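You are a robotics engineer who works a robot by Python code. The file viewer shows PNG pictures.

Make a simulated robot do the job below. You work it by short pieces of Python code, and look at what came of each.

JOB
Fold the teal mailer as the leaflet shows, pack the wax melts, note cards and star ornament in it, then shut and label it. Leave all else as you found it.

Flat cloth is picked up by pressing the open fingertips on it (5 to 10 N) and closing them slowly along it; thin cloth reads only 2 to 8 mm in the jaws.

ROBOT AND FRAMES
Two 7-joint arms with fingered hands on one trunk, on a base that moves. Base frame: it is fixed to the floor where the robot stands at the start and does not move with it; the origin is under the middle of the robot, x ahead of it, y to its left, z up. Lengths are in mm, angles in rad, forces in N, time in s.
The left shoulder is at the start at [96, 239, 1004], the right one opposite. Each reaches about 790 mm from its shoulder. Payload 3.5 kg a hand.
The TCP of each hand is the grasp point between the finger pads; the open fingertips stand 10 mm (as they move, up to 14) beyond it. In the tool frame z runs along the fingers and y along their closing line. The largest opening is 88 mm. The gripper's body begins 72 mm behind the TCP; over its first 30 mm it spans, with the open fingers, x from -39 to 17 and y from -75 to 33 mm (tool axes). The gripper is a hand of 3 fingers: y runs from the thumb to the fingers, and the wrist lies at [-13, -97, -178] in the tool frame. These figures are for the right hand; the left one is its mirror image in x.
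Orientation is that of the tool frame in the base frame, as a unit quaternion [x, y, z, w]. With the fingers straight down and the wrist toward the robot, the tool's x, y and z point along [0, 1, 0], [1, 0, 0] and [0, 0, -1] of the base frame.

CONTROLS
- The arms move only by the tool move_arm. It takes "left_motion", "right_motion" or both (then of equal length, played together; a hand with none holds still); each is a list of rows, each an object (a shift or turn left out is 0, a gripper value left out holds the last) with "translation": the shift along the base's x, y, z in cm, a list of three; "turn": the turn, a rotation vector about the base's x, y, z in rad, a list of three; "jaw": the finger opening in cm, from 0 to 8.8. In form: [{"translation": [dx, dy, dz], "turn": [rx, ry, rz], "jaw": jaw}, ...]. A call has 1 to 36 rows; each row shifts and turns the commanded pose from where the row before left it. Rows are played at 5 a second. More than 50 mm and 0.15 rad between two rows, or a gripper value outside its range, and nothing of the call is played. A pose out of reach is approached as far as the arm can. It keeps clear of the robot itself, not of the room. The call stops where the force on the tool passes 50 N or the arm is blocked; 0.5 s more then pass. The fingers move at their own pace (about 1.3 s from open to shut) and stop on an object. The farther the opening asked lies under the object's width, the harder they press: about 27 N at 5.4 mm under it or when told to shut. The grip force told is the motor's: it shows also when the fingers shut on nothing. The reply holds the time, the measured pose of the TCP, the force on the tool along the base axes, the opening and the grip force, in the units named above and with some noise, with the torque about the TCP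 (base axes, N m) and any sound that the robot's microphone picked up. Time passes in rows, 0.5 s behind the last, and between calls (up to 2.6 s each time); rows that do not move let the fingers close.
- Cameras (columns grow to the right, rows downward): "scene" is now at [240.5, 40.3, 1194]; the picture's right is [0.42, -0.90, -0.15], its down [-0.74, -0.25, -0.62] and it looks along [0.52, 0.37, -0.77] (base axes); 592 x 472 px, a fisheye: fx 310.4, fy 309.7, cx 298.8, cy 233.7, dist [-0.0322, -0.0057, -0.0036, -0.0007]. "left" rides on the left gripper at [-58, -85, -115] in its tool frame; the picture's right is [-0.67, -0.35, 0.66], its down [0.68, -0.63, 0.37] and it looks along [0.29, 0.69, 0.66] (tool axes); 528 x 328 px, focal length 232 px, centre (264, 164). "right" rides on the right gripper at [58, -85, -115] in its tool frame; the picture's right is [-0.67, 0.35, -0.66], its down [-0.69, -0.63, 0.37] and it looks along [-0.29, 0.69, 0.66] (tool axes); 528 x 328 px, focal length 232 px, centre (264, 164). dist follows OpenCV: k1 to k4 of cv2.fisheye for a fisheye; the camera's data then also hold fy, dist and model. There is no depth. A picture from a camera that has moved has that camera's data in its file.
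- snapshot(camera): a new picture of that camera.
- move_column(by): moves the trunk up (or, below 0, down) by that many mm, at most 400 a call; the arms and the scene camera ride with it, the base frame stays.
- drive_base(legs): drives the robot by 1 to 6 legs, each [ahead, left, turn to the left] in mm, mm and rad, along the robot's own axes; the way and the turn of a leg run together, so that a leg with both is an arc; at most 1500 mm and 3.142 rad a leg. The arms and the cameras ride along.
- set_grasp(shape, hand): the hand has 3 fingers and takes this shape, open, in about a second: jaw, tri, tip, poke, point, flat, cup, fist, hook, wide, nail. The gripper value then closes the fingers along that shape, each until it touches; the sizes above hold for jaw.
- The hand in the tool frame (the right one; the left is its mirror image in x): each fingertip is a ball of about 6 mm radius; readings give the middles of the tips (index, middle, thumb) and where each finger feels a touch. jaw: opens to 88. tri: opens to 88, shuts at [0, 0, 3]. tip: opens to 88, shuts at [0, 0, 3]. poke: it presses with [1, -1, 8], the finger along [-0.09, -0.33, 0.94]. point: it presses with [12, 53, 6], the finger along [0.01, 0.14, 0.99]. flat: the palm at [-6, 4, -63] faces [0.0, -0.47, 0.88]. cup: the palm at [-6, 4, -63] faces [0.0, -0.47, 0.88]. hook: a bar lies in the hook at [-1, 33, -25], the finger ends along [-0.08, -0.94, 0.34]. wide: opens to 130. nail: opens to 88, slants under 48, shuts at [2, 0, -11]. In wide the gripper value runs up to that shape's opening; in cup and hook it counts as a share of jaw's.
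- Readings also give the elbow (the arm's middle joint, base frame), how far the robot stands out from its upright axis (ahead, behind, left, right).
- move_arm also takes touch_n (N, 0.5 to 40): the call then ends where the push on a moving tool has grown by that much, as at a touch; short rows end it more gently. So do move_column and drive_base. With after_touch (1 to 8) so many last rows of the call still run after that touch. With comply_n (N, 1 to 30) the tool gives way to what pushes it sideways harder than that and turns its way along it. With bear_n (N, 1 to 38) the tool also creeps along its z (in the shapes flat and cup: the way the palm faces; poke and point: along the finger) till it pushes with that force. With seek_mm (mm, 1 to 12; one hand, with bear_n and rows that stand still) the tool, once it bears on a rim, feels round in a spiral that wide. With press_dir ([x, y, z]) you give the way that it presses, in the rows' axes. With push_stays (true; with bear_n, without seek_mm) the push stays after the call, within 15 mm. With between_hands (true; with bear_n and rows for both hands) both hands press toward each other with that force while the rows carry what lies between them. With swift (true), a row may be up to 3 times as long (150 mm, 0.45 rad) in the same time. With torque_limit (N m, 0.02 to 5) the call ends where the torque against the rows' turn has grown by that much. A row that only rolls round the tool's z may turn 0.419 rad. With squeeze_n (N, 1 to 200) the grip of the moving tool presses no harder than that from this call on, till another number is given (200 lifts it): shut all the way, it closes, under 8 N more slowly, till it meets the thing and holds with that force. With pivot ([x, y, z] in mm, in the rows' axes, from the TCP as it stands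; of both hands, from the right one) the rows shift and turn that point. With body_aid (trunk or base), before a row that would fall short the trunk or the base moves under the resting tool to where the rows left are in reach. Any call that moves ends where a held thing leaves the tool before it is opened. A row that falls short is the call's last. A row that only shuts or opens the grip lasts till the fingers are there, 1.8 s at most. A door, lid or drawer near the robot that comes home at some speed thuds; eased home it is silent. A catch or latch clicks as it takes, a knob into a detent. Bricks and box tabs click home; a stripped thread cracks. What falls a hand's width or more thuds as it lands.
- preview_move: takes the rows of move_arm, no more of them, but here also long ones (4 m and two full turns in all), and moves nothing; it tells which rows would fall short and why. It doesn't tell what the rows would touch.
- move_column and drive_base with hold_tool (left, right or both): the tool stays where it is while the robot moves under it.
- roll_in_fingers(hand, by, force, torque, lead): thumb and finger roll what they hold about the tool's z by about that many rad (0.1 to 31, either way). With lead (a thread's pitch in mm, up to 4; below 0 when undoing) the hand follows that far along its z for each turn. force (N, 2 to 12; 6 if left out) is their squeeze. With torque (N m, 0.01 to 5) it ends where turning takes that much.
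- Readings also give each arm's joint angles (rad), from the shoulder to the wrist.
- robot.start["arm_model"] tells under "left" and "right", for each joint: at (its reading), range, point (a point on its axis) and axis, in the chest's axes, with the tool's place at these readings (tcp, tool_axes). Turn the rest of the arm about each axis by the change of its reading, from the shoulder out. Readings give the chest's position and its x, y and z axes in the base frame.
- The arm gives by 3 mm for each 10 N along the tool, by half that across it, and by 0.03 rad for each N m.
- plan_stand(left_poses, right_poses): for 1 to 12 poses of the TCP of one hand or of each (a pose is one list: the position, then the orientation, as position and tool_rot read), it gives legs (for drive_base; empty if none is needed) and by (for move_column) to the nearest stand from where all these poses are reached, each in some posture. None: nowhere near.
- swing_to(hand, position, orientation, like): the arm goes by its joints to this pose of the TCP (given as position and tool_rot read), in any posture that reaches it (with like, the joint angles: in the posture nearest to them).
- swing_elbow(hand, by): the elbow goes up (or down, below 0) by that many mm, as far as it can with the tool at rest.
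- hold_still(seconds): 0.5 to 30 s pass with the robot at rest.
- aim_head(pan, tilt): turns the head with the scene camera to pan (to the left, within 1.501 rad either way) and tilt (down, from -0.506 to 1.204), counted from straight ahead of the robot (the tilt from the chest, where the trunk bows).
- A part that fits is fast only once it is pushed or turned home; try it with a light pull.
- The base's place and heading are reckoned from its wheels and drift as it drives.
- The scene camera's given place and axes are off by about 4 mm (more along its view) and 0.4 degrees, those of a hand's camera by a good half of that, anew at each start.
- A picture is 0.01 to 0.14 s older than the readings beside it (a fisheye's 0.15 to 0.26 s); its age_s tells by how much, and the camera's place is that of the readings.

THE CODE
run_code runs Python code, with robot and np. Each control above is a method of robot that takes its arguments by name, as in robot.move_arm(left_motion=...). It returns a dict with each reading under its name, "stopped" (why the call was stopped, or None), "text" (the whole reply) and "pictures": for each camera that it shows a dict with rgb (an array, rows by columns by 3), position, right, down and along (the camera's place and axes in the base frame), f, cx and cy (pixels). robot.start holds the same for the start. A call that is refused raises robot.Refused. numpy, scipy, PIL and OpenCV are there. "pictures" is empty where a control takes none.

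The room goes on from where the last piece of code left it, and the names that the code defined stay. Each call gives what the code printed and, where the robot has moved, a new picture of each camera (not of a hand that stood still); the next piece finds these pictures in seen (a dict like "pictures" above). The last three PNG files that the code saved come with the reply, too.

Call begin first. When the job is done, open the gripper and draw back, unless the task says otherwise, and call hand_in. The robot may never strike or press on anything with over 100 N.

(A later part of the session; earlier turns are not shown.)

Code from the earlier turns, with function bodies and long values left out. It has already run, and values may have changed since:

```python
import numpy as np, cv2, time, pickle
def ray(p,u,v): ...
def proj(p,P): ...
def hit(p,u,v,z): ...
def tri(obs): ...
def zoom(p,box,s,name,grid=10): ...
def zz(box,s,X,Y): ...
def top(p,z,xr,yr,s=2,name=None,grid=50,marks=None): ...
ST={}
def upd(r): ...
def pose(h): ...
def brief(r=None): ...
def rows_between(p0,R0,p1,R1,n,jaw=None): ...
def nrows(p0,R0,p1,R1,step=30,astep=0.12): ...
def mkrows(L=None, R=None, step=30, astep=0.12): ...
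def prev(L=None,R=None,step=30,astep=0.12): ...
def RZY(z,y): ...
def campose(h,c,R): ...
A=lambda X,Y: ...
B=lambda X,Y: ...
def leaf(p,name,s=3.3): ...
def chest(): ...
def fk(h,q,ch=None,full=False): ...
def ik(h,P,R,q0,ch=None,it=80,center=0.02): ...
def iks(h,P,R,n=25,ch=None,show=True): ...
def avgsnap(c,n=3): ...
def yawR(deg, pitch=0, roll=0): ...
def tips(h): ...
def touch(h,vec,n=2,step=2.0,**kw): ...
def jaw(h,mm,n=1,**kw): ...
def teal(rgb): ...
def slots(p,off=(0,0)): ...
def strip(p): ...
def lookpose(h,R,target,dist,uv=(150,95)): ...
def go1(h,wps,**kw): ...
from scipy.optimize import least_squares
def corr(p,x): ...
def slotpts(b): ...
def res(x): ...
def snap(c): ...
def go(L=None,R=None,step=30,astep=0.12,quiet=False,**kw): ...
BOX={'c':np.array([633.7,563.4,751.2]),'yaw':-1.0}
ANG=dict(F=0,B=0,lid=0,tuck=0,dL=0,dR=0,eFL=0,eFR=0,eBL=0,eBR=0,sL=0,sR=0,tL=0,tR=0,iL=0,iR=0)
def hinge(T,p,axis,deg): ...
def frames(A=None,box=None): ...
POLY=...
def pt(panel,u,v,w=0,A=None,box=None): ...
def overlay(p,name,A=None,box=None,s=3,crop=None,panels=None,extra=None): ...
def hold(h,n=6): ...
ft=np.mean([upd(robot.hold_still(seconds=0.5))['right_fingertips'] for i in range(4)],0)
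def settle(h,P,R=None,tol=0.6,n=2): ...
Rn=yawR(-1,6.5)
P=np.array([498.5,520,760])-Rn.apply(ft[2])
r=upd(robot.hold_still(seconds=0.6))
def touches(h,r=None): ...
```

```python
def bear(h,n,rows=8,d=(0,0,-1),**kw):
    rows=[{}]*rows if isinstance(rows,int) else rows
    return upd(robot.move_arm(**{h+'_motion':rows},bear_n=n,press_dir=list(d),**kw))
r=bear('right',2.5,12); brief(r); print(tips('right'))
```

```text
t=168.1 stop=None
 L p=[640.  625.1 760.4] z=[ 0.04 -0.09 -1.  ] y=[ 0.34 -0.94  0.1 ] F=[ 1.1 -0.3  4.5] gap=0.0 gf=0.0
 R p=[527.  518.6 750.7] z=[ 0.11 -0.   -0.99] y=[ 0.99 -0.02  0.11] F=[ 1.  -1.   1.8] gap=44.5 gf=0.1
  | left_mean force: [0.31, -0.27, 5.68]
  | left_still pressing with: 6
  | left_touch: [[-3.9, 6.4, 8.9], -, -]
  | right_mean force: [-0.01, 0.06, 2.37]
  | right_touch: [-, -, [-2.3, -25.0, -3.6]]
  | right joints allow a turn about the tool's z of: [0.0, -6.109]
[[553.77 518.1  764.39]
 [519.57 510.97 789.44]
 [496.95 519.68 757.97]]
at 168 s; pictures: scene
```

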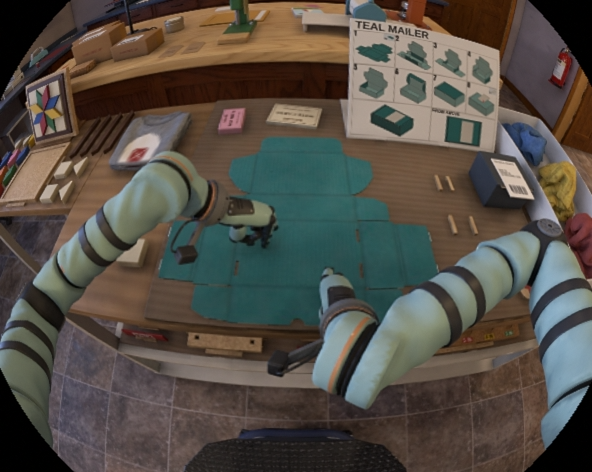

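```python
def tw(h,r):
    t=r.get(h+'_touch'); p,R=pose(h); out=[]
    if t is None: return None
    if isinstance(t,str):
        import re
        t=eval(re.sub(r'(?<=[\[ ])-(?=[,\]])','None',t))
    for a in t: out.append(None if a is None or isinstance(a,str) else (p+R.apply(a)).round(1).tolist())
    return out
for i in range(3):
    r=bear('right',2.5,[{'translation':[-0.1,0,0]}]+[{}]*5)
    print(pose('right')[0],r.get('right_mean force'),tw('right',r),ST['right_fingertips'][2])
```

```text
[526.4 519.7 747.9] [0.07, 0.0, 0.97] [None, None, [500.8, 518.5, 748.9]] [0.4, -29.1, -10.5]
[525.9 519.8 747.6] [0.11, -0.08, 2.28] [None, None, [500.7, 517.9, 749.0]] [0.4, -29.1, -10.5]
[524.9 519.  747.8] [0.48, 0.25, 2.24] [None, None, [500.2, 517.6, 749.3]] [0.4, -27.9, -11.9]
at 173 s; pictures: scene, right
```

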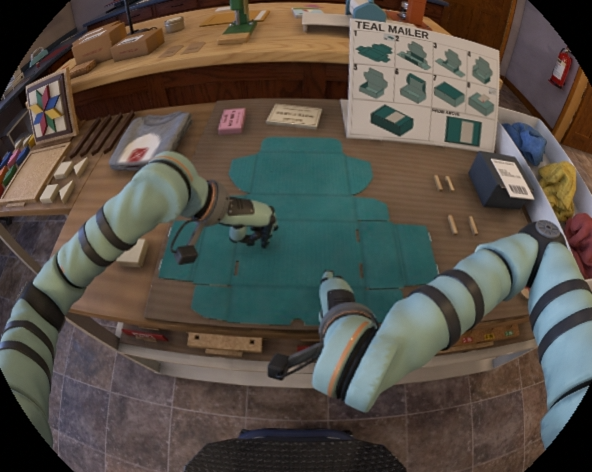

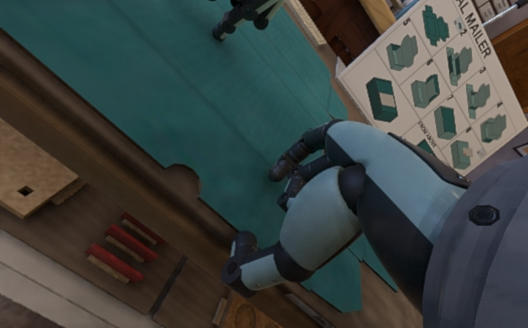

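```python
for i in range(6):
    r=bear('right',2.5,[{'translation':[0.1,0,0]}]*2+[{}]*3)
    print(pose('right')[0],r.get('right_mean force'),tw('right',r),ST['right_fingertips'][2],r.get('left_mean force'))
    if r['right_mean force'][0]<-5: break
overlay(snap('right'),'a.png',s=2.8,panels=['F','floor'],extra=tips('right'));
```

```text
[524.8 518.8 747.9] [-0.68, -0.86, 2.82] [None, None, [498.4, 517.0, 749.0]] [1.6, -29.1, -11.4] [0.9, 0.28, 5.52]
[527.1 519.  747.3] [-3.36, -0.02, 2.53] [None, None, [500.9, 519.0, 750.0]] [-0.4, -28.7, -11.1] [1.08, 0.03, 5.52]
[528.8 519.4 748.1] [-3.9, -0.93, 2.29] [None, None, [503.0, 520.3, 751.3]] [-0.4, -28.7, -12.0] [1.39, 0.3, 5.11]
[530.9 520.6 748.5] [-3.7, -0.77, 2.64] [None, None, [505.2, 521.4, 751.8]] [-0.4, -28.7, -12.0] [1.65, 0.83, 6.31]
[532.8 519.4 749.2] [-4.31, -1.82, 2.68] [None, None, [507.4, 519.2, 751.2]] [0.7, -29.3, -10.8] [1.85, 1.47, 5.4]
[535.2 519.2 748.1] [-2.95, 0.09, 2.56] [None, None, [509.5, 519.9, 752.1]] [0.0, -29.1, -11.2] [1.76, 0.44, 6.18]
at 181 s; pictures: scene, right, a.png
```

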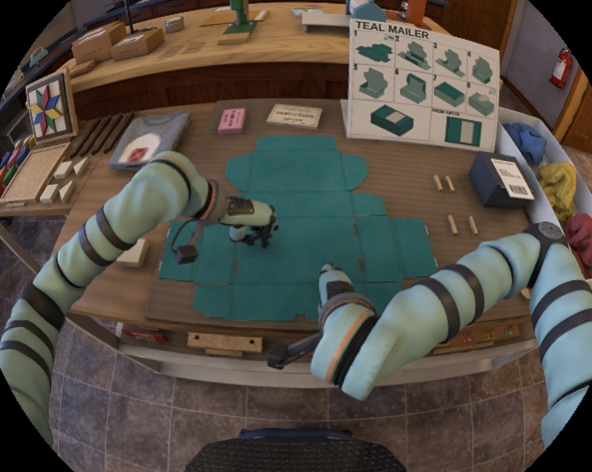

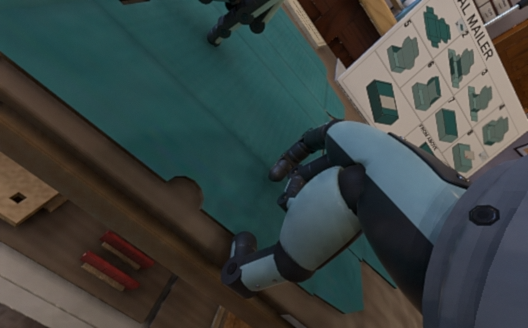

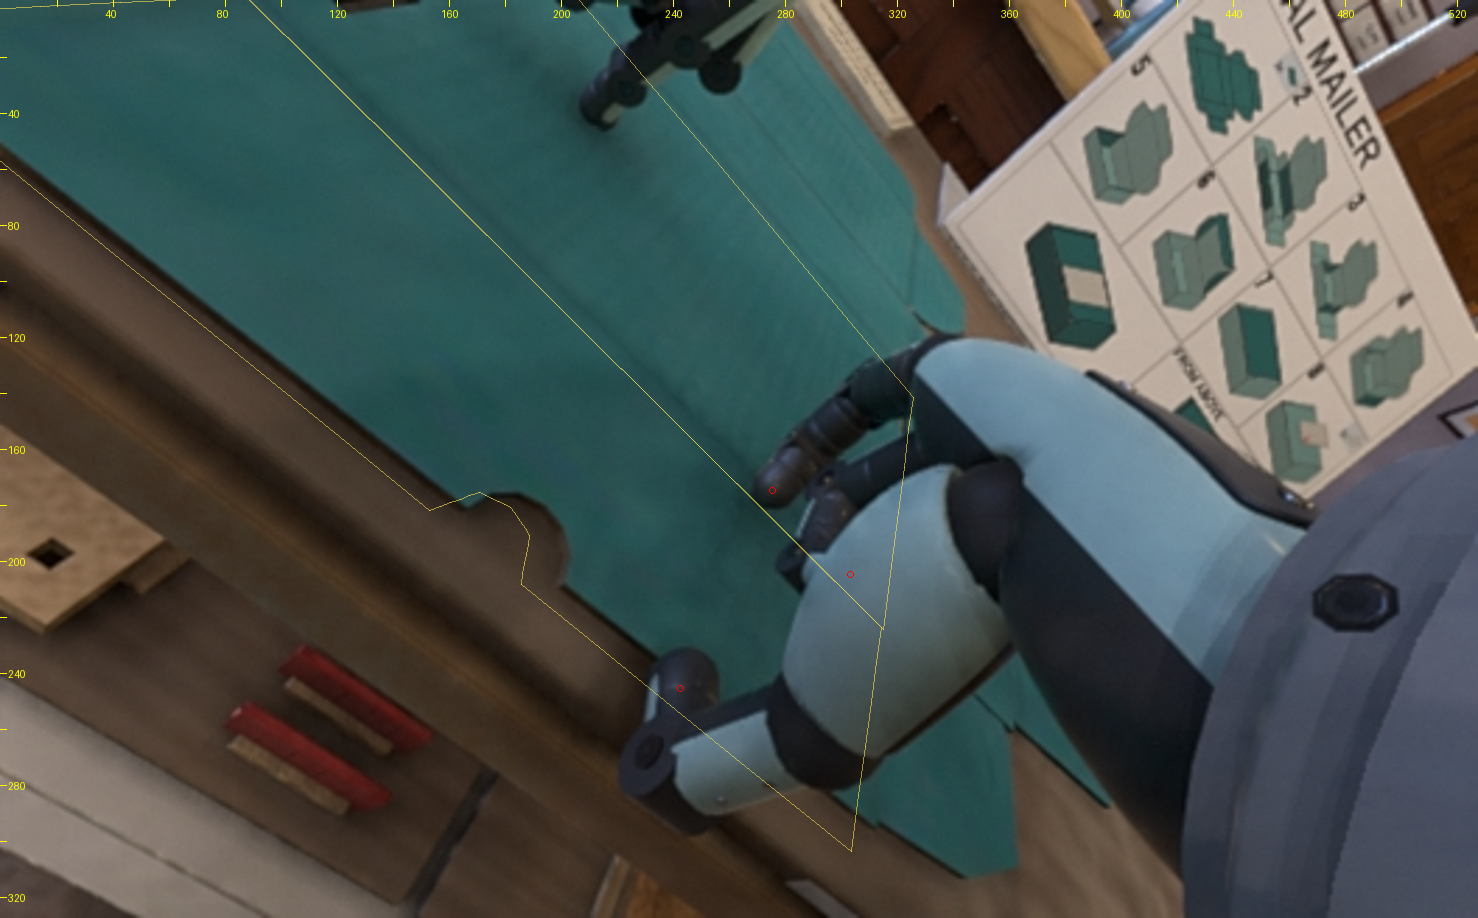

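```python
for i in range(4):
    r=bear('right',1.5,[{'translation':[0,0,0.1]}]*2+[{}]*3,d=(1,0,0))
    print(pose('right')[0],r.get('right_mean force'),tw('right',r),ST['right_fingertips'][2],r.get('left_mean force'))
zoom(snap('right'),(100,120,400,328),4.5,'a.png'); zoom(snap('left'),(280,0,528,200),5,'b.png');
```

```text
[535.7 520.3 749.6] [-1.55, 0.13, 0.49] [None, None, [510.5, 519.5, 751.9]] [0.0, -29.1, -11.2] [1.55, -0.19, 6.21]
[536.2 519.3 751.7] [-0.68, 0.13, -0.31] None [0.3, -28.4, -12.2] [1.37, -0.43, 6.03]
[539.  518.6 752.4] [0.05, -0.1, -0.2] None [0.8, -28.2, -12.0] [1.43, 0.0, 6.19]
[540.3 519.7 755.5] [0.24, -0.02, -0.05] None [0.8, -28.2, -12.0] [1.13, 0.15, 6.06]
at 186 s; pictures: scene, right, a.png, b.png
```

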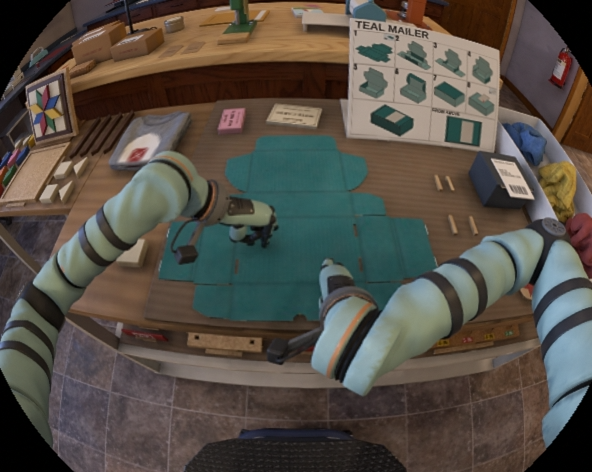

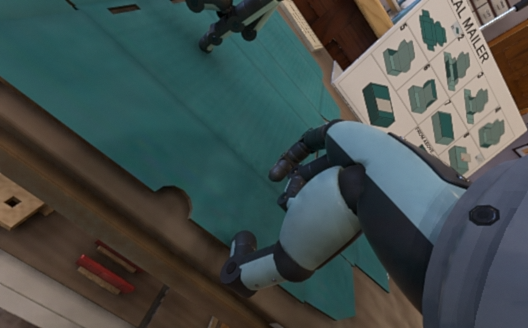

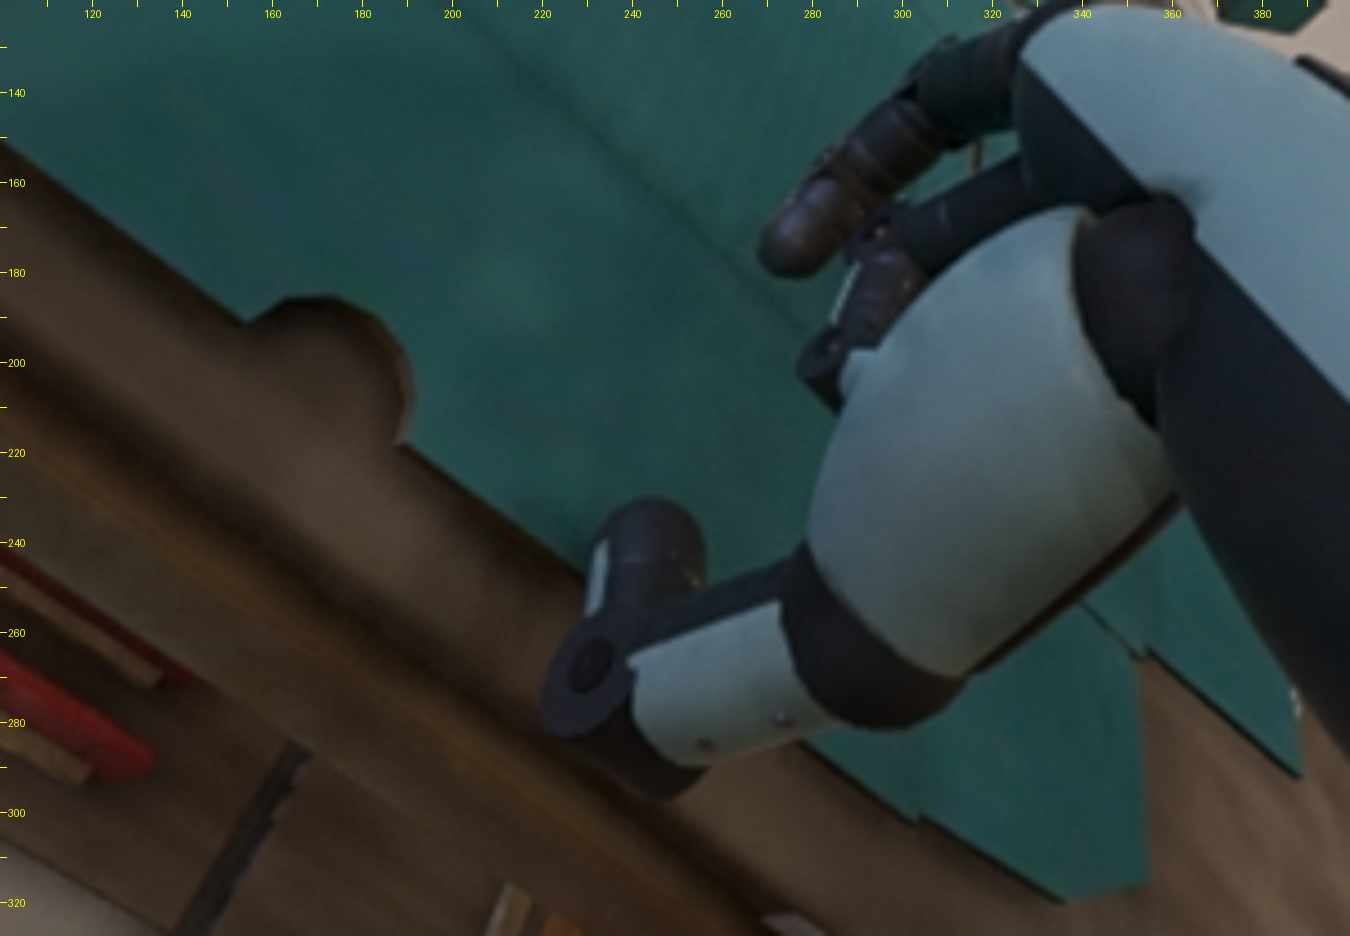

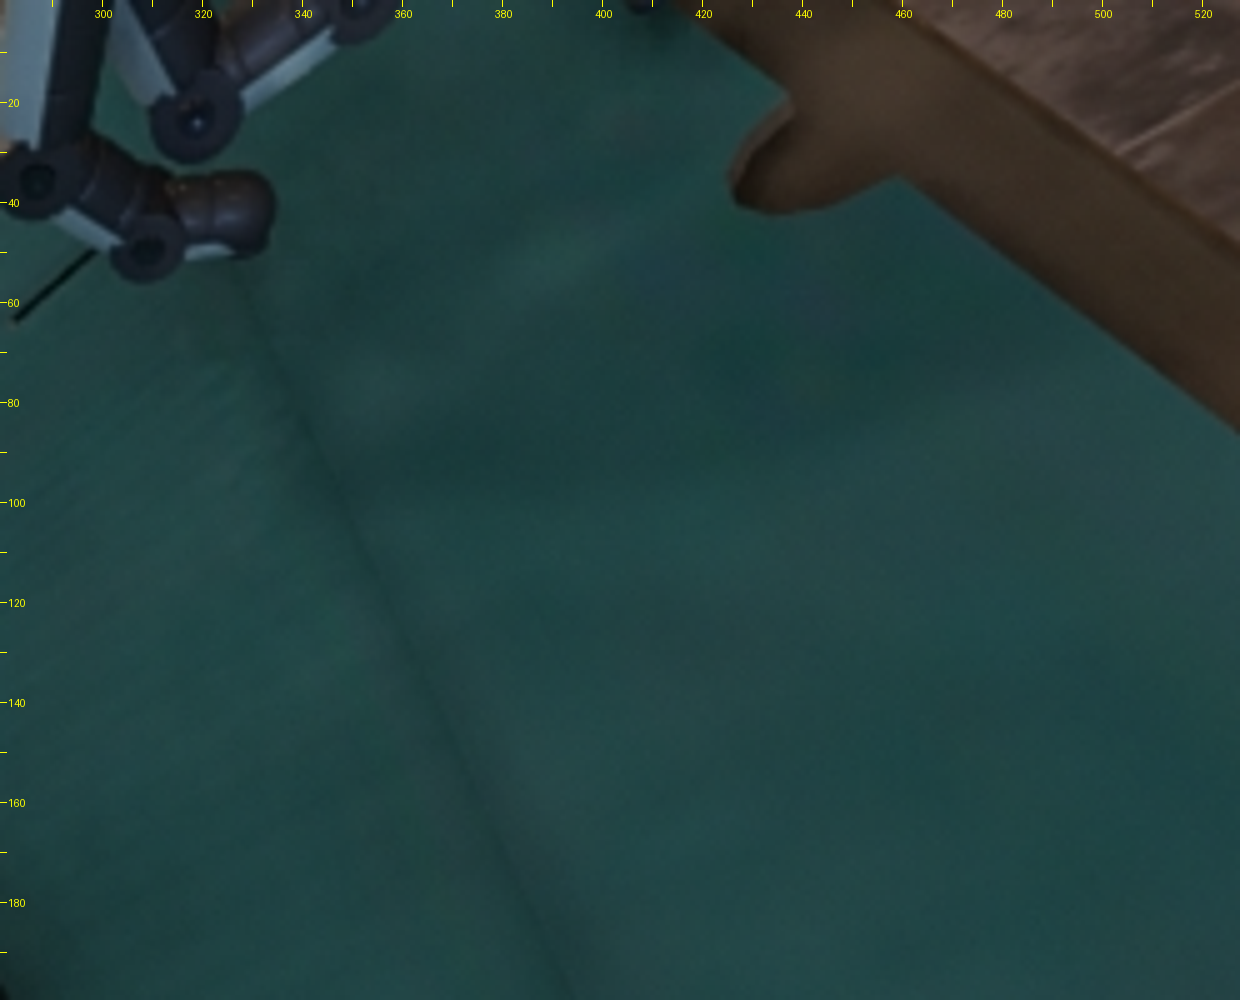

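```python
from scipy.ndimage import map_coordinates
def free_edges():
    out=[]
    HINGE={'F':[8],'B':[0,1,2,3],'floor':[0,1,2,3],'lid':[0,1,2,3],'tuck':[7]}
    for k,pl_ in POLY.items():
        n=len(pl_); cen=np.mean(pl_,0)
        for i in range(n):
            a,b=np.array(pl_[i],float),np.array(pl_[(i+1)%n],float); L=np.linalg.norm(b-a)
            if L<9: continue
            nn=np.array([(b-a)[1],-(b-a)[0]])/L
            if nn@((a+b)/2-cen)<0: nn=-nn
            for t in np.arange(4,L-3,6): out.append((k,a+(b-a)*t/L,nn))
    return out
EDG=free_edges()
def fit(ps,keys=('x','y','yaw'),panels=None,rad=(10,6,3,3),verbose=True,apply=True):
    v0={'x':BOX['c'][0],'y':BOX['c'][1],'z':BOX['c'][2],'yaw':BOX['yaw'],**ANG}
    E=[e for e in EDG if not panels or e[0] in panels]
    names=np.array([e[0] for e in E]); Pl=np.array([[*e[1],0,1] for e in E]); Nl=np.array([[*e[2],0,0] for e in E])
    def world(x):
        v={**v0,**dict(zip(keys,x))}; F=frames({k:v[k] for k in ANG},{'c':np.array([v['x'],v['y'],v['z']]),'yaw':v['yaw']})
        P=np.zeros((len(E),3)); N=P.copy()
        for k in set(names):
            m=names==k; P[m]=(Pl[m]@F[k].T)[:,:3]; N[m]=(Nl[m]@F[k].T)[:,:3]
        return P,N,F
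    x=np.array([v0[k] for k in keys],float); Ts=[teal(p['rgb']) for p in ps]
    for R_ in rad:
        P,N,F=world(x); obs=[]
        Tn=np.array([np.cross(F[k][:3,2],n) for k,n in zip(names,N)])
        for p,T in zip(ps,Ts):
            uv=proj(p,P); tg=proj(p,P+Tn)-uv; n=np.c_[tg[:,1],-tg[:,0]]; n/=np.linalg.norm(n,axis=1)[:,None]+1e-9
            n*=np.sign(((proj(p,P+N)-uv)*n).sum(1))[:,None]
            ok=np.isfinite(uv).all(1)&np.isfinite(n).all(1)&(uv>R_+4).all(1)&(uv[:,0]<T.shape[1]-R_-4)&(uv[:,1]<T.shape[0]-R_-4)
            s=np.arange(-R_-3,R_+3.01,0.25); idx=[];tgt=[]
            for i in np.where(ok)[0]:
                q=uv[i]+s[:,None]*n[i]; pr_=map_coordinates(T,[q[:,1],q[:,0]],order=1)
                c=np.where((pr_[12:-13]>0.07)&(pr_[13:-12]<=0.07))[0]+12
                c=[j for j in c if pr_[j-12:j-5].min()>0.14 and pr_[j+6:j+12].max()<-0.02]
                if c:
                    j=min(c,key=lambda j:abs(s[j])); idx.append(i); tgt.append(q[j])
            if idx: obs.append((p,np.array(idx),np.array(tgt),n[idx]))
        def rs(x):
            P,_,_=world(x); return np.concatenate([((proj(p,P[i])-t)*n).sum(1) for p,i,t,n in obs]+[(x-np.array([v0[k] for k in keys]))*0.02])
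        sol=least_squares(rs,x,loss='cauchy',f_scale=max(0.7,R_/4)); x=sol.x
    if verbose: print('fit',dict(zip(keys,x.round(1).tolist())),'n',[len(o[1]) for o in obs],'med',np.median(np.abs(sol.fun)).round(2))
    if apply:
        for k,val in zip(keys,x):
            if k in 'xyz': BOX['c']['xyz'.index(k)]=val
            elif k=='yaw': BOX['yaw']=val
            else: ANG[k]=val
    return x
go(R=[(pose('right')[0]+[0,0,20],None),([540,430,850],yawR(35))],quiet=True)
BOX['c'][2]=752
ps=[snap('scene'),snap('right')]
fit(ps); overlay(ps[0],'a.png',crop=(140,120,460,370),s=4);
```

```text
t=188.1 stop=None
 L p=[640.5 624.6 760.5] z=[ 0.04 -0.09 -1.  ] y=[ 0.34 -0.94  0.1 ] F=[0.9 0.6 5.8] gap=0.0 gf=0.0
 R p=[542.5 474.6 812.2] z=[ 0.05  0.01 -1.  ] y=[0.96 0.29 0.05] F=[0.  0.2 0.1] gap=44.3 gf=0.1
  | left_still pressing with: 6
  | left_touch: [[-4.4, 6.2, 9.6], -, -]
  | right hand out of reach, approached as far as the arm can: row 5 (row 5: joint 4, 6 at its end (1 is at the shoulder); short by 20.0 mm and 0.105 rad)
  | right joints allow a turn about the tool's z of: [0.0, -2.967]
fit {'x': 639.6, 'y': 563.8, 'yaw': 1.2} n [224, 119] med 0.49
at 188 s; pictures: scene, right, a.png
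```

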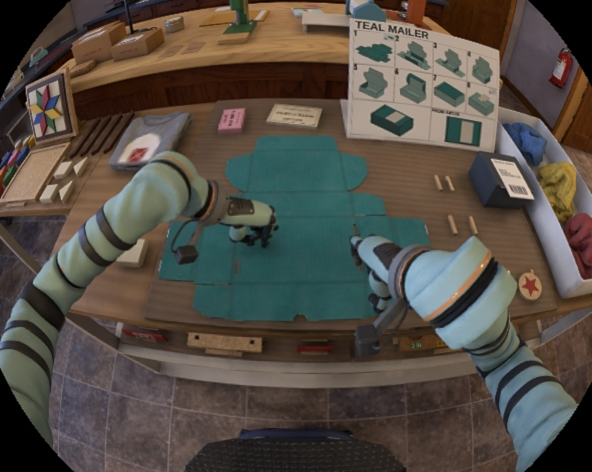

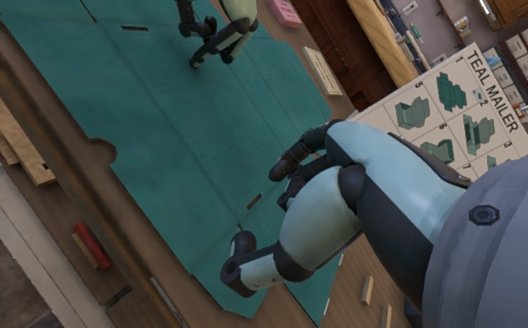

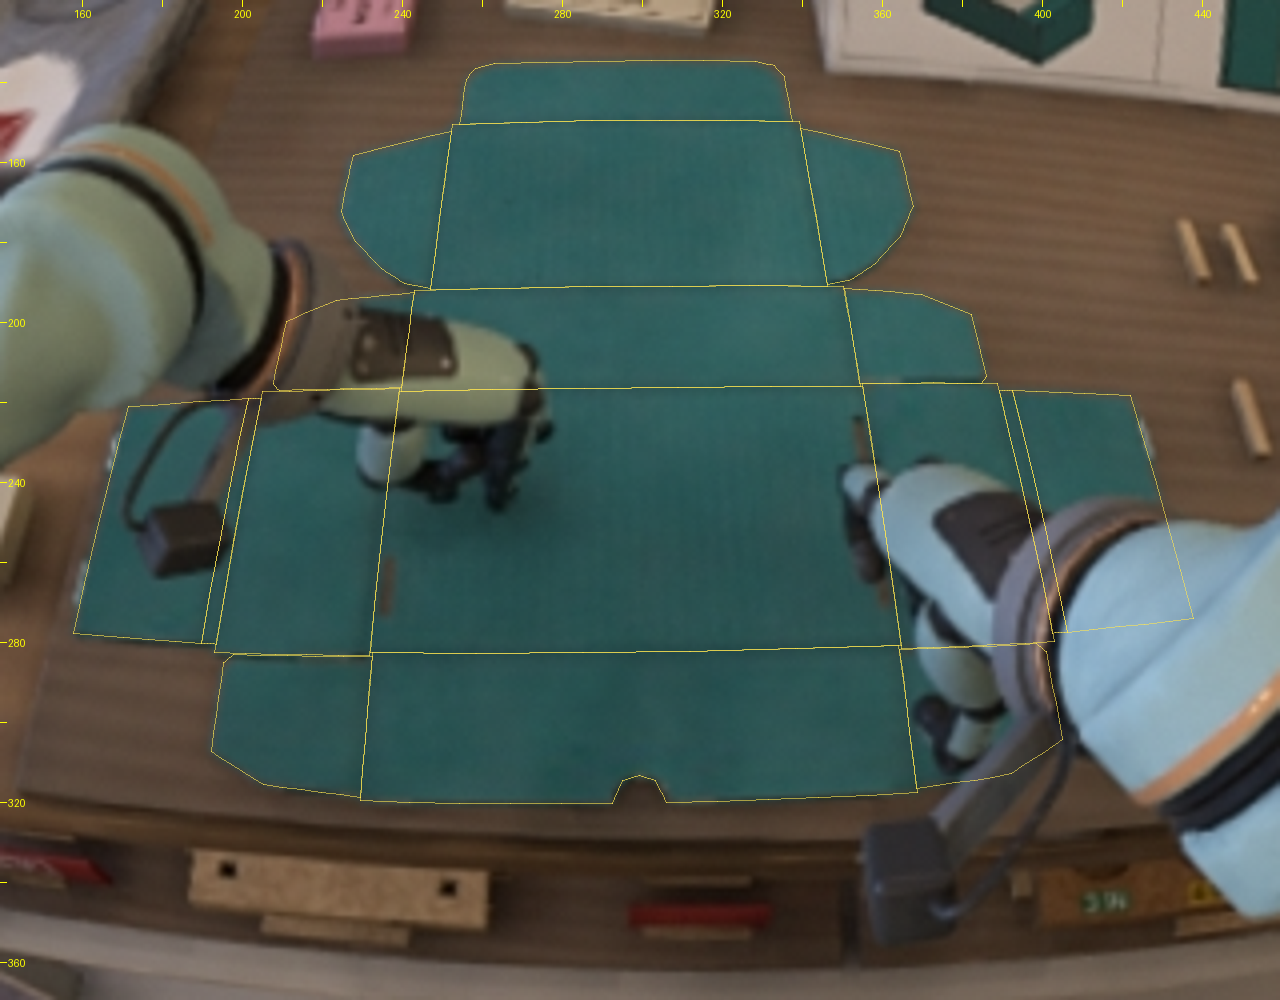

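```python
print(ST['right_joint angles'],ST['right_elbow'])
go(L=[([640,625,830],None)],quiet=True)
r=upd(robot.drive_base(legs=[[-60,0,0]])); print(r['robot x, y, heading'])
go(R=[([600,430,850],yawR(45))],L=[([620,690,850],yawR(-45))])
print(ST['right_joint angles'],ST['right_elbow'],ST['left_joint angles'])
upd(robot.aim_head(pan=0,tilt=0.6)); robot.hold_still(seconds=0.5)
ps=[snap('scene'),snap('right'),snap('left')]
for p in ps: fit([p],apply=False)
fit(ps);
```

```text
[0.871, 0.469, -0.461, 2.517, 1.689, -2.855, 2.042] [410.0, 240.8, 774.4]
[49.9, 565.5, -0.002]
t=192.3 stop=None
 L p=[620.3 690.  850.7] z=[-0.   -0.01 -1.  ] y=[ 0.71 -0.7   0.  ] F=[-0.5 -0.5 -0.1] gap=0.0 gf=0.1
 R p=[598.6 430.7 850.4] z=[-0.  0. -1.] y=[0.7  0.71 0.  ] F=[-1.  -0.4  1.1] gap=44.3 gf=0.1
  | left joints allow a turn about the tool's z of: [1.571, -1.571]
  | right joints allow a turn about the tool's z of: [1.396, -1.571]
[1.018, 0.522, -0.079, 2.007, 1.758, -2.325, 0.878] [389.0, 230.1, 813.0] [1.286, 1.016, -0.649, 1.927, 1.691, -1.527, 0.737]
fit {'x': 639.5, 'y': 564.6, 'yaw': 1.4} n [227] med 0.25
fit {'x': 639.2, 'y': 562.9, 'yaw': 1.2} n [120] med 0.49
fit {'x': 640.2, 'y': 563.5, 'yaw': 1.3} n [124] med 0.73
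fit {'x': 639.9, 'y': 563.9, 'yaw': 1.2} n [227, 121, 121] med 0.5
at 194 s; pictures: scene, right, left
```

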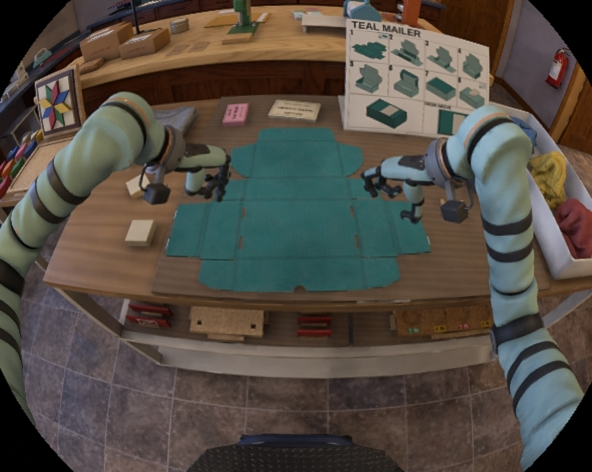

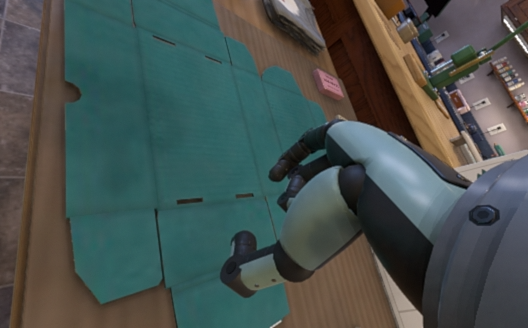

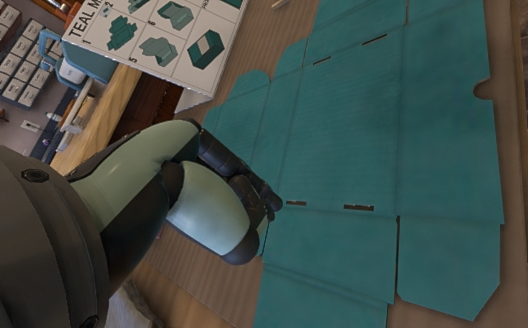

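```python
r=upd(robot.swing_elbow(hand='right',by=150)); print(r['right_elbow'],r['right_joint angles'])
go(L=[([650,560,800],yawR(-70,15)),([650,545,772],yawR(-70,15))],quiet=True)
def hold(h,n=6):
    r=touch(h,[0,0,-36],3,step=2.0)
    r=bear(h,n,8,push_stays=True); print('hold',pose(h)[0],r.get(h+'_mean force'),tw(h,r),ST[h+'_fingertips'][0]); return r
hold('left',12)
jaw('right',36,3)
def ftip(h,n=4): return np.mean([upd(robot.hold_still(seconds=0.5))[h+'_fingertips'] for i in range(n)],0)
ft=ftip('right'); print(ft)
Rn=yawR(31,6.5)
e=pt('F',-129,-35); print(e)
P=np.array([e[0]-8.5,e[1],762])-Rn.apply(ft[2])
go(R=[(P+[0,0,50],Rn),(P,Rn)],quiet=True); settle('right',P,Rn); print(tips('right'))
r=bear('right',2.5,16); print(pose('right')[0],r.get('right_mean force'),tw('right',r))
```

```text
[385.6, 119.5, 959.5] [1.297, 1.145, -0.712, 2.025, 1.71, -1.428, 0.747]
hold [650.8 545.5 759.1] [0.88, 0.17, 10.92] [[648.7, 540.3, 751.6], None, None] [-1.6, -0.5, 1.4]
[[  0.3  24.1  -9.7]
 [ -6.8  -3.  -40.2]
 [  1.2 -24.7 -10.5]]
[511.72 526.12 752.  ]
[[545.16 548.91 768.13]
 [522.82 527.18 795.4 ]
 [503.04 524.69 763.48]]
[525.4 536.4 747.3] [-0.01, 0.1, 0.94] [None, None, [503.1, 522.7, 748.9]]
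at 212 s; pictures: scene, right, left
```

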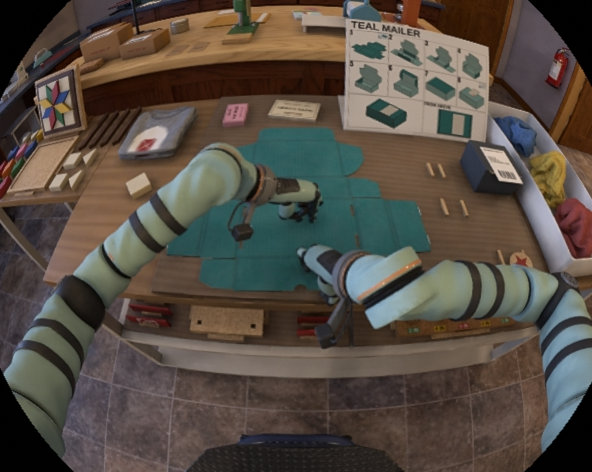

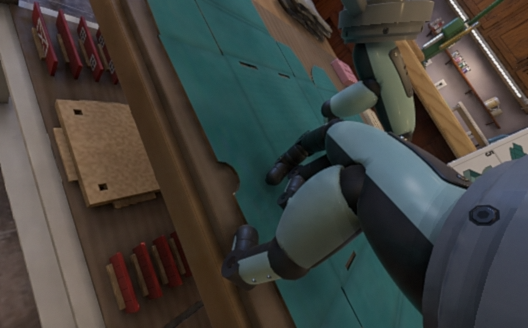

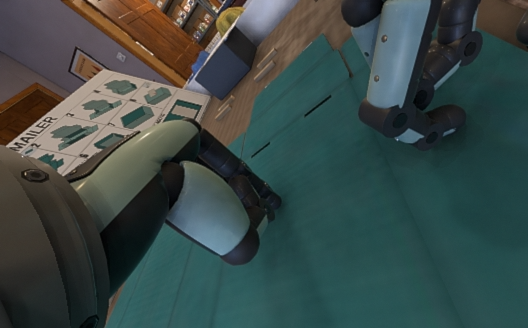

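```python
def log(h,r):
    o='left' if h=='right' else 'right'
    print(pose(h)[0],'F',r.get(h+'_mean force'),'tw',tw(h,r),'tl',r.get(h+'_touch'),'tip',ST[h+'_fingertips'][2],'oF',r.get(o+'_mean force'))
r=bear('right',3,6); log('right',r)
for i in range(7):
    r=bear('right',3,[{'translation':[0.075,0,0]}]*2+[{}]*3); log('right',r)
    if r['right_mean force'][0]<-7: break
zoom(snap('right'),(100,120,400,328),4.5,'a.png');
```

```text
[525.4 536.  747. ] F [-0.23, -0.21, 2.59] tw [None, None, [503.3, 521.2, 749.4]] tl [None, None, [-1.2, -26.1, -5.4]] tip [0.7, -24.3, -11.3] oF [2.06, -2.03, 12.61]
[528.5 537.2 746. ] F [-0.02, -0.43, 3.63] tw [None, None, [505.1, 522.8, 748.8]] tl [None, None, [-0.2, -27.0, -5.8]] tip [1.7, -24.5, -12.5] oF [2.56, -2.46, 12.38]
[528.4 535.8 747.9] F [-0.85, -0.87, 3.88] tw [None, None, [504.9, 521.3, 749.9]] tl [None, None, [-0.2, -27.2, -5.1]] tip [1.8, -24.7, -10.7] oF [2.18, -2.36, 12.31]
[530.2 536.5 747. ] F [-1.74, -0.41, 2.01] tw [None, None, [508.4, 523.4, 751.0]] tl [None, None, [0.1, -24.8, -6.8]] tip [3.0, -25.1, -11.4] oF [2.71, -2.32, 12.78]
[531.6 537.  746.4] F [-4.87, -0.87, 3.18] tw [None, None, [510.8, 523.5, 750.5]] tl [None, None, [-0.7, -24.2, -6.8]] tip [3.1, -25.6, -11.2] oF [2.69, -2.32, 12.09]
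[530.3 536.7 747.1] F [-7.86, -0.83, 3.22] tw [None, None, [509.0, 524.6, 750.6]] tl [None, None, [0.7, -24.0, -6.1]] tip [3.1, -26.4, -10.9] oF [3.37, -2.37, 11.75]
at 220 s; pictures: scene, right, a.png
```

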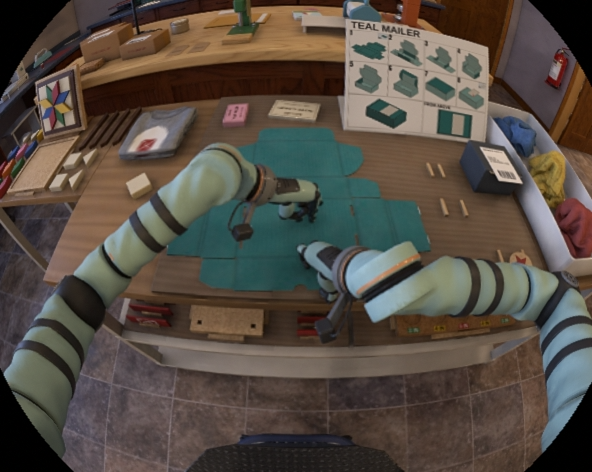

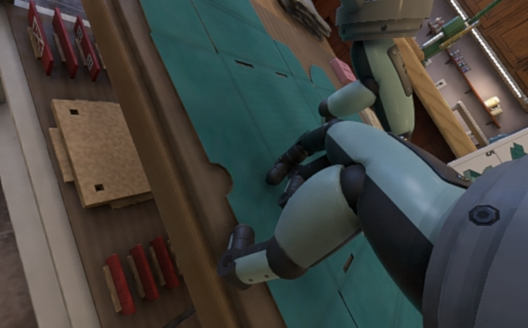

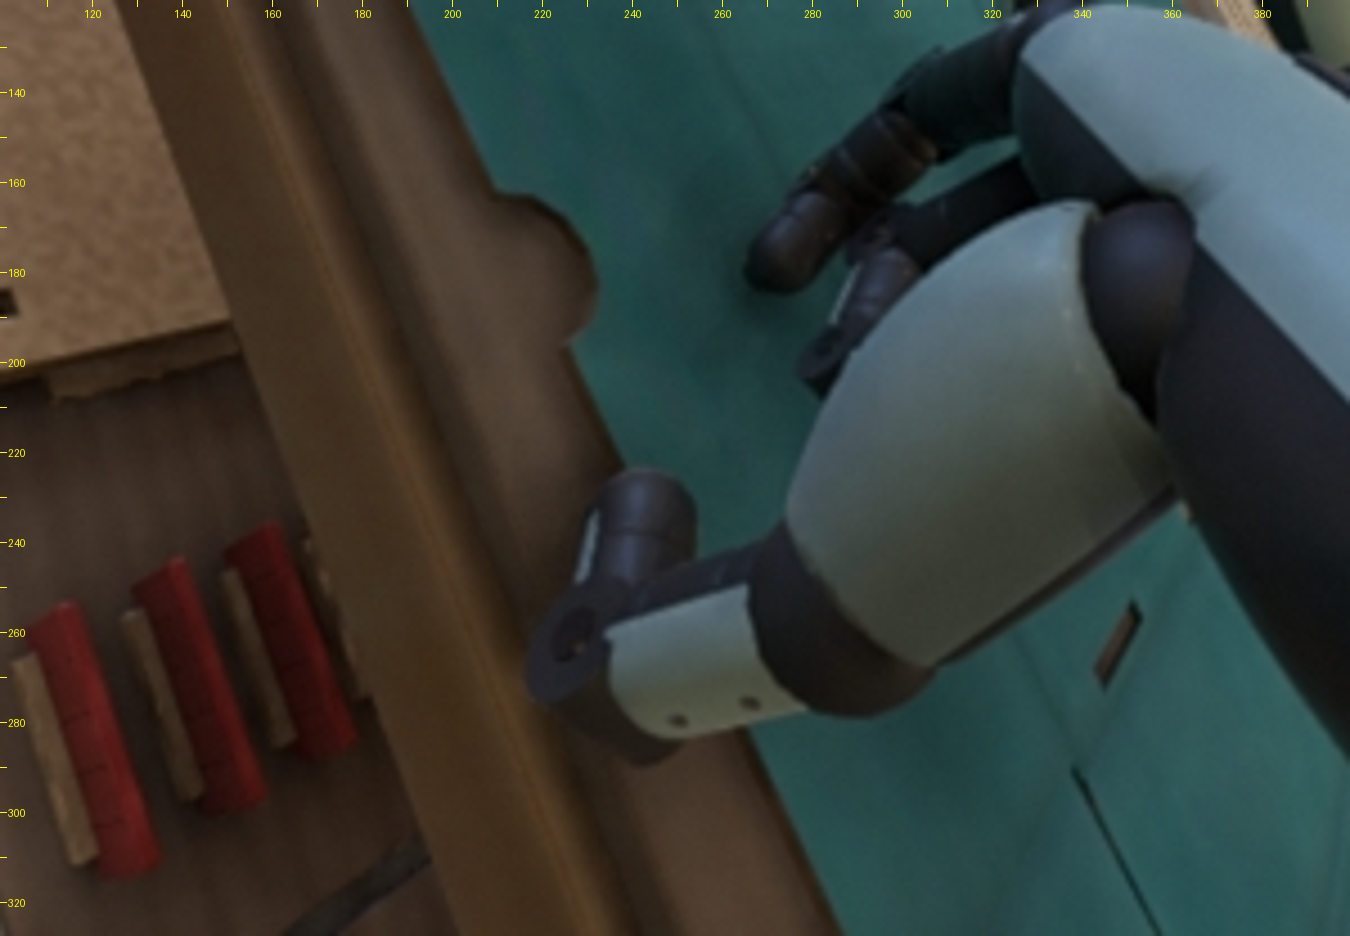

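```python
for i in range(5):
    r=bear('right',7,[{'translation':[0,0,0.1]}]*1+[{}]*3,d=(1,0,0)); log('right',r)
    if r['right_mean force'][0]>-3: break
zoom(snap('right'),(100,120,400,328),4.5,'a.png');
```

```text
[530.3 537.  746.9] F [-7.28, -0.83, 0.03] tw [None, None, [511.6, 526.1, 752.4]] tl [None, None, [0.4, -20.9, -7.8]] tip [2.6, -24.2, -12.2] oF [2.72, -0.66, 12.43]
[532.  538.  746.8] F [-6.23, -0.56, 0.09] tw [None, None, [513.3, 526.0, 751.7]] tl [None, None, [-0.6, -21.5, -7.3]] tip [2.2, -24.6, -10.4] oF [2.78, 0.72, 12.01]
[532.4 536.8 749.6] F [-6.78, -0.23, -0.27] tw [None, None, [513.3, 525.1, 752.2]] tl [None, None, [-0.1, -22.0, -5.1]] tip [2.2, -24.6, -10.4] oF [2.23, 1.26, 11.68]
[534.6 537.7 749.7] F [-6.77, -1.49, -0.37] tw [None, None, [516.1, 527.3, 754.1]] tl [None, None, [0.7, -20.6, -6.8]] tip [2.2, -25.1, -12.1] oF [2.03, 2.05, 12.56]
[532.6 537.8 751.6] F [-6.2, -0.52, -0.93] tw [None, None, [513.6, 527.1, 755.1]] tl [None, None, [0.7, -21.2, -5.9]] tip [2.2, -25.1, -12.1] oF [3.0, 2.02, 12.07]
at 226 s; pictures: scene, right, a.png
```

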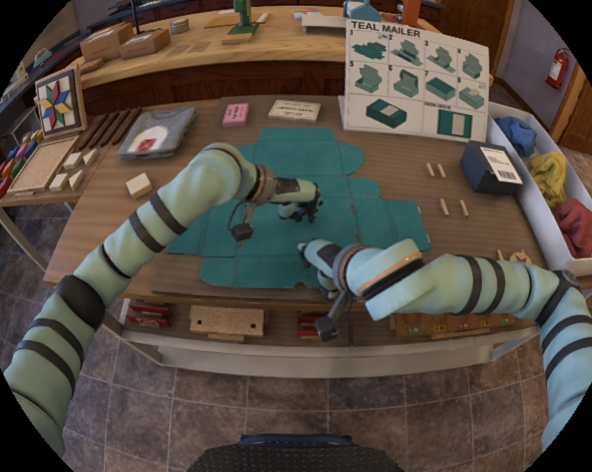

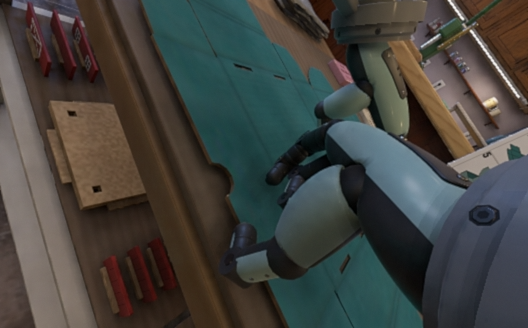

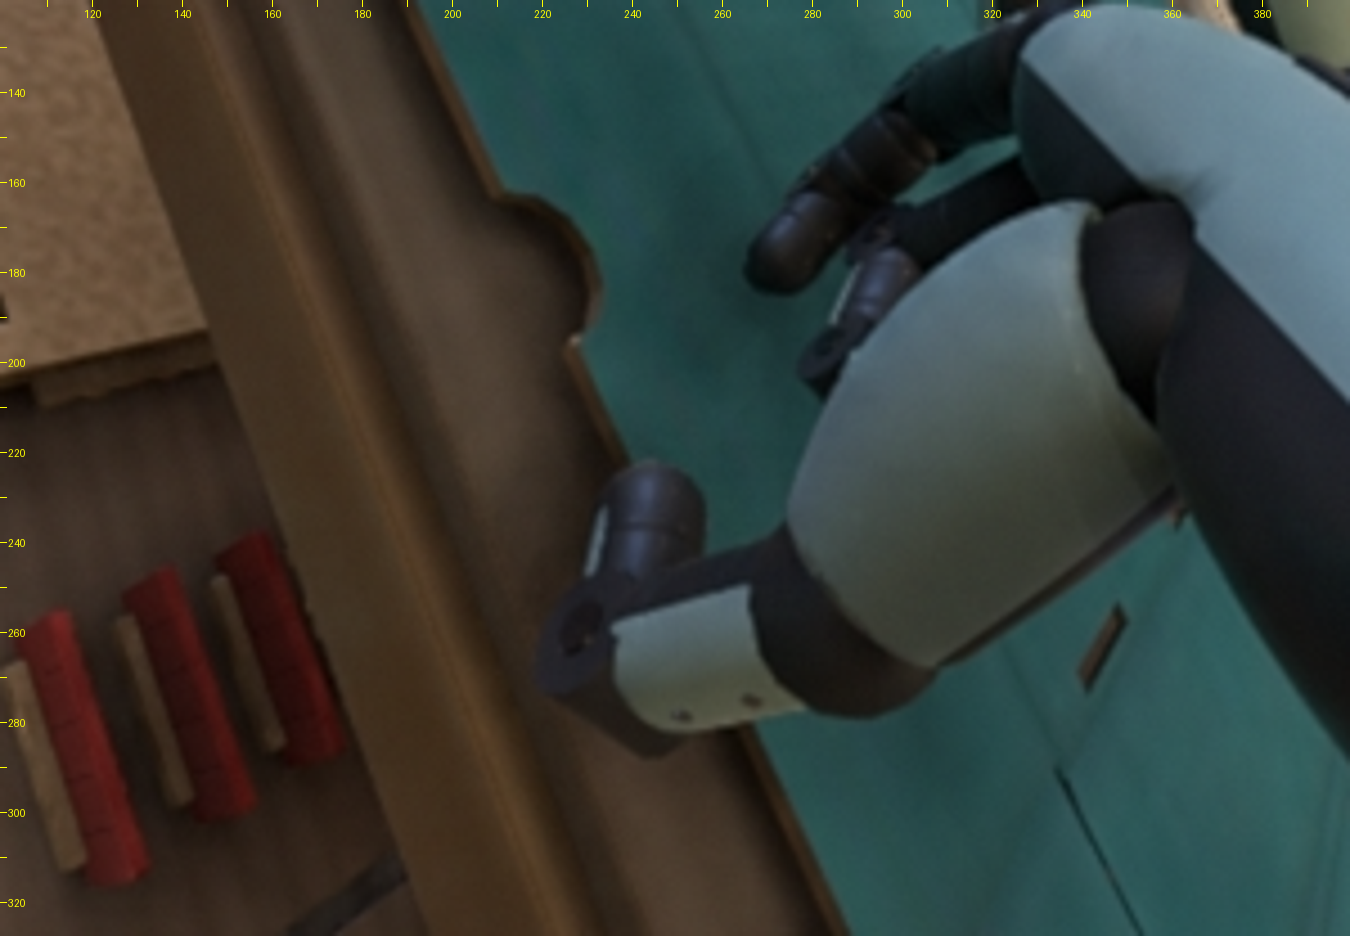

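```python
def arc(h,a0,a1,inw,n,rad=63,da=1.5,still=3):
    # inw: horizontal unit vector from free edge to hinge; angles in degrees
    inw=np.array(inw,float); up=np.array([0,0,1.]); k=max(1,int(np.ceil(abs(a1-a0)/da)))
    f=lambda a: rad*(-np.cos(np.radians(a))*inw+np.sin(np.radians(a))*up)
    As=np.linspace(a0,a1,k+1); rows=[{'translation':((f(As[i+1])-f(As[i]))/10).tolist()} for i in range(k)]+[{}]*still
    d=-f((a0+a1)/2)/rad
    return bear(h,n,rows,d=d.tolist())
inw=np.array([1,0.02,0])
for a0,a1 in ((4,9),(9,15),(15,22),(22,30)):
    r=arc('right',a0,a1,inw,5.5); print(a1,end=' '); log('right',r)
    if np.linalg.norm(r['right_mean force'])<2.5: break
zoom(snap('right'),(100,120,400,328),4.5,'a.png');
```

```text
9 [533.9 537.1 756.6] F [-5.25, -0.5, -2.09] tw [None, None, [516.2, 526.3, 760.1]] tl [None, None, [-0.1, -20.2, -5.8]] tip [1.9, -25.4, -10.3] oF [2.94, 1.89, 12.7]
15 [534.4 537.4 762.4] F [-6.03, -0.58, -2.33] tw [None, None, [515.6, 525.9, 766.2]] tl [None, None, [-0.1, -21.5, -6.3]] tip [1.9, -25.4, -10.3] oF [3.28, 0.98, 12.23]
22 [538.6 536.9 768.9] F [-6.88, -2.05, -2.35] tw [None, None, [520.6, 526.1, 772.6]] tl [None, None, [0.1, -20.5, -6.0]] tip [2.6, -23.6, -12.5] oF [3.42, 1.96, 12.48]
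30 [543.7 535.8 775.9] F [-5.61, -2.38, -1.75] tw [None, None, [524.8, 527.6, 779.7]] tl [None, None, [2.8, -19.9, -6.1]] tip [4.9, -25.0, -12.7] oF [4.29, 2.41, 12.69]
at 233 s; pictures: scene, right, a.png
```

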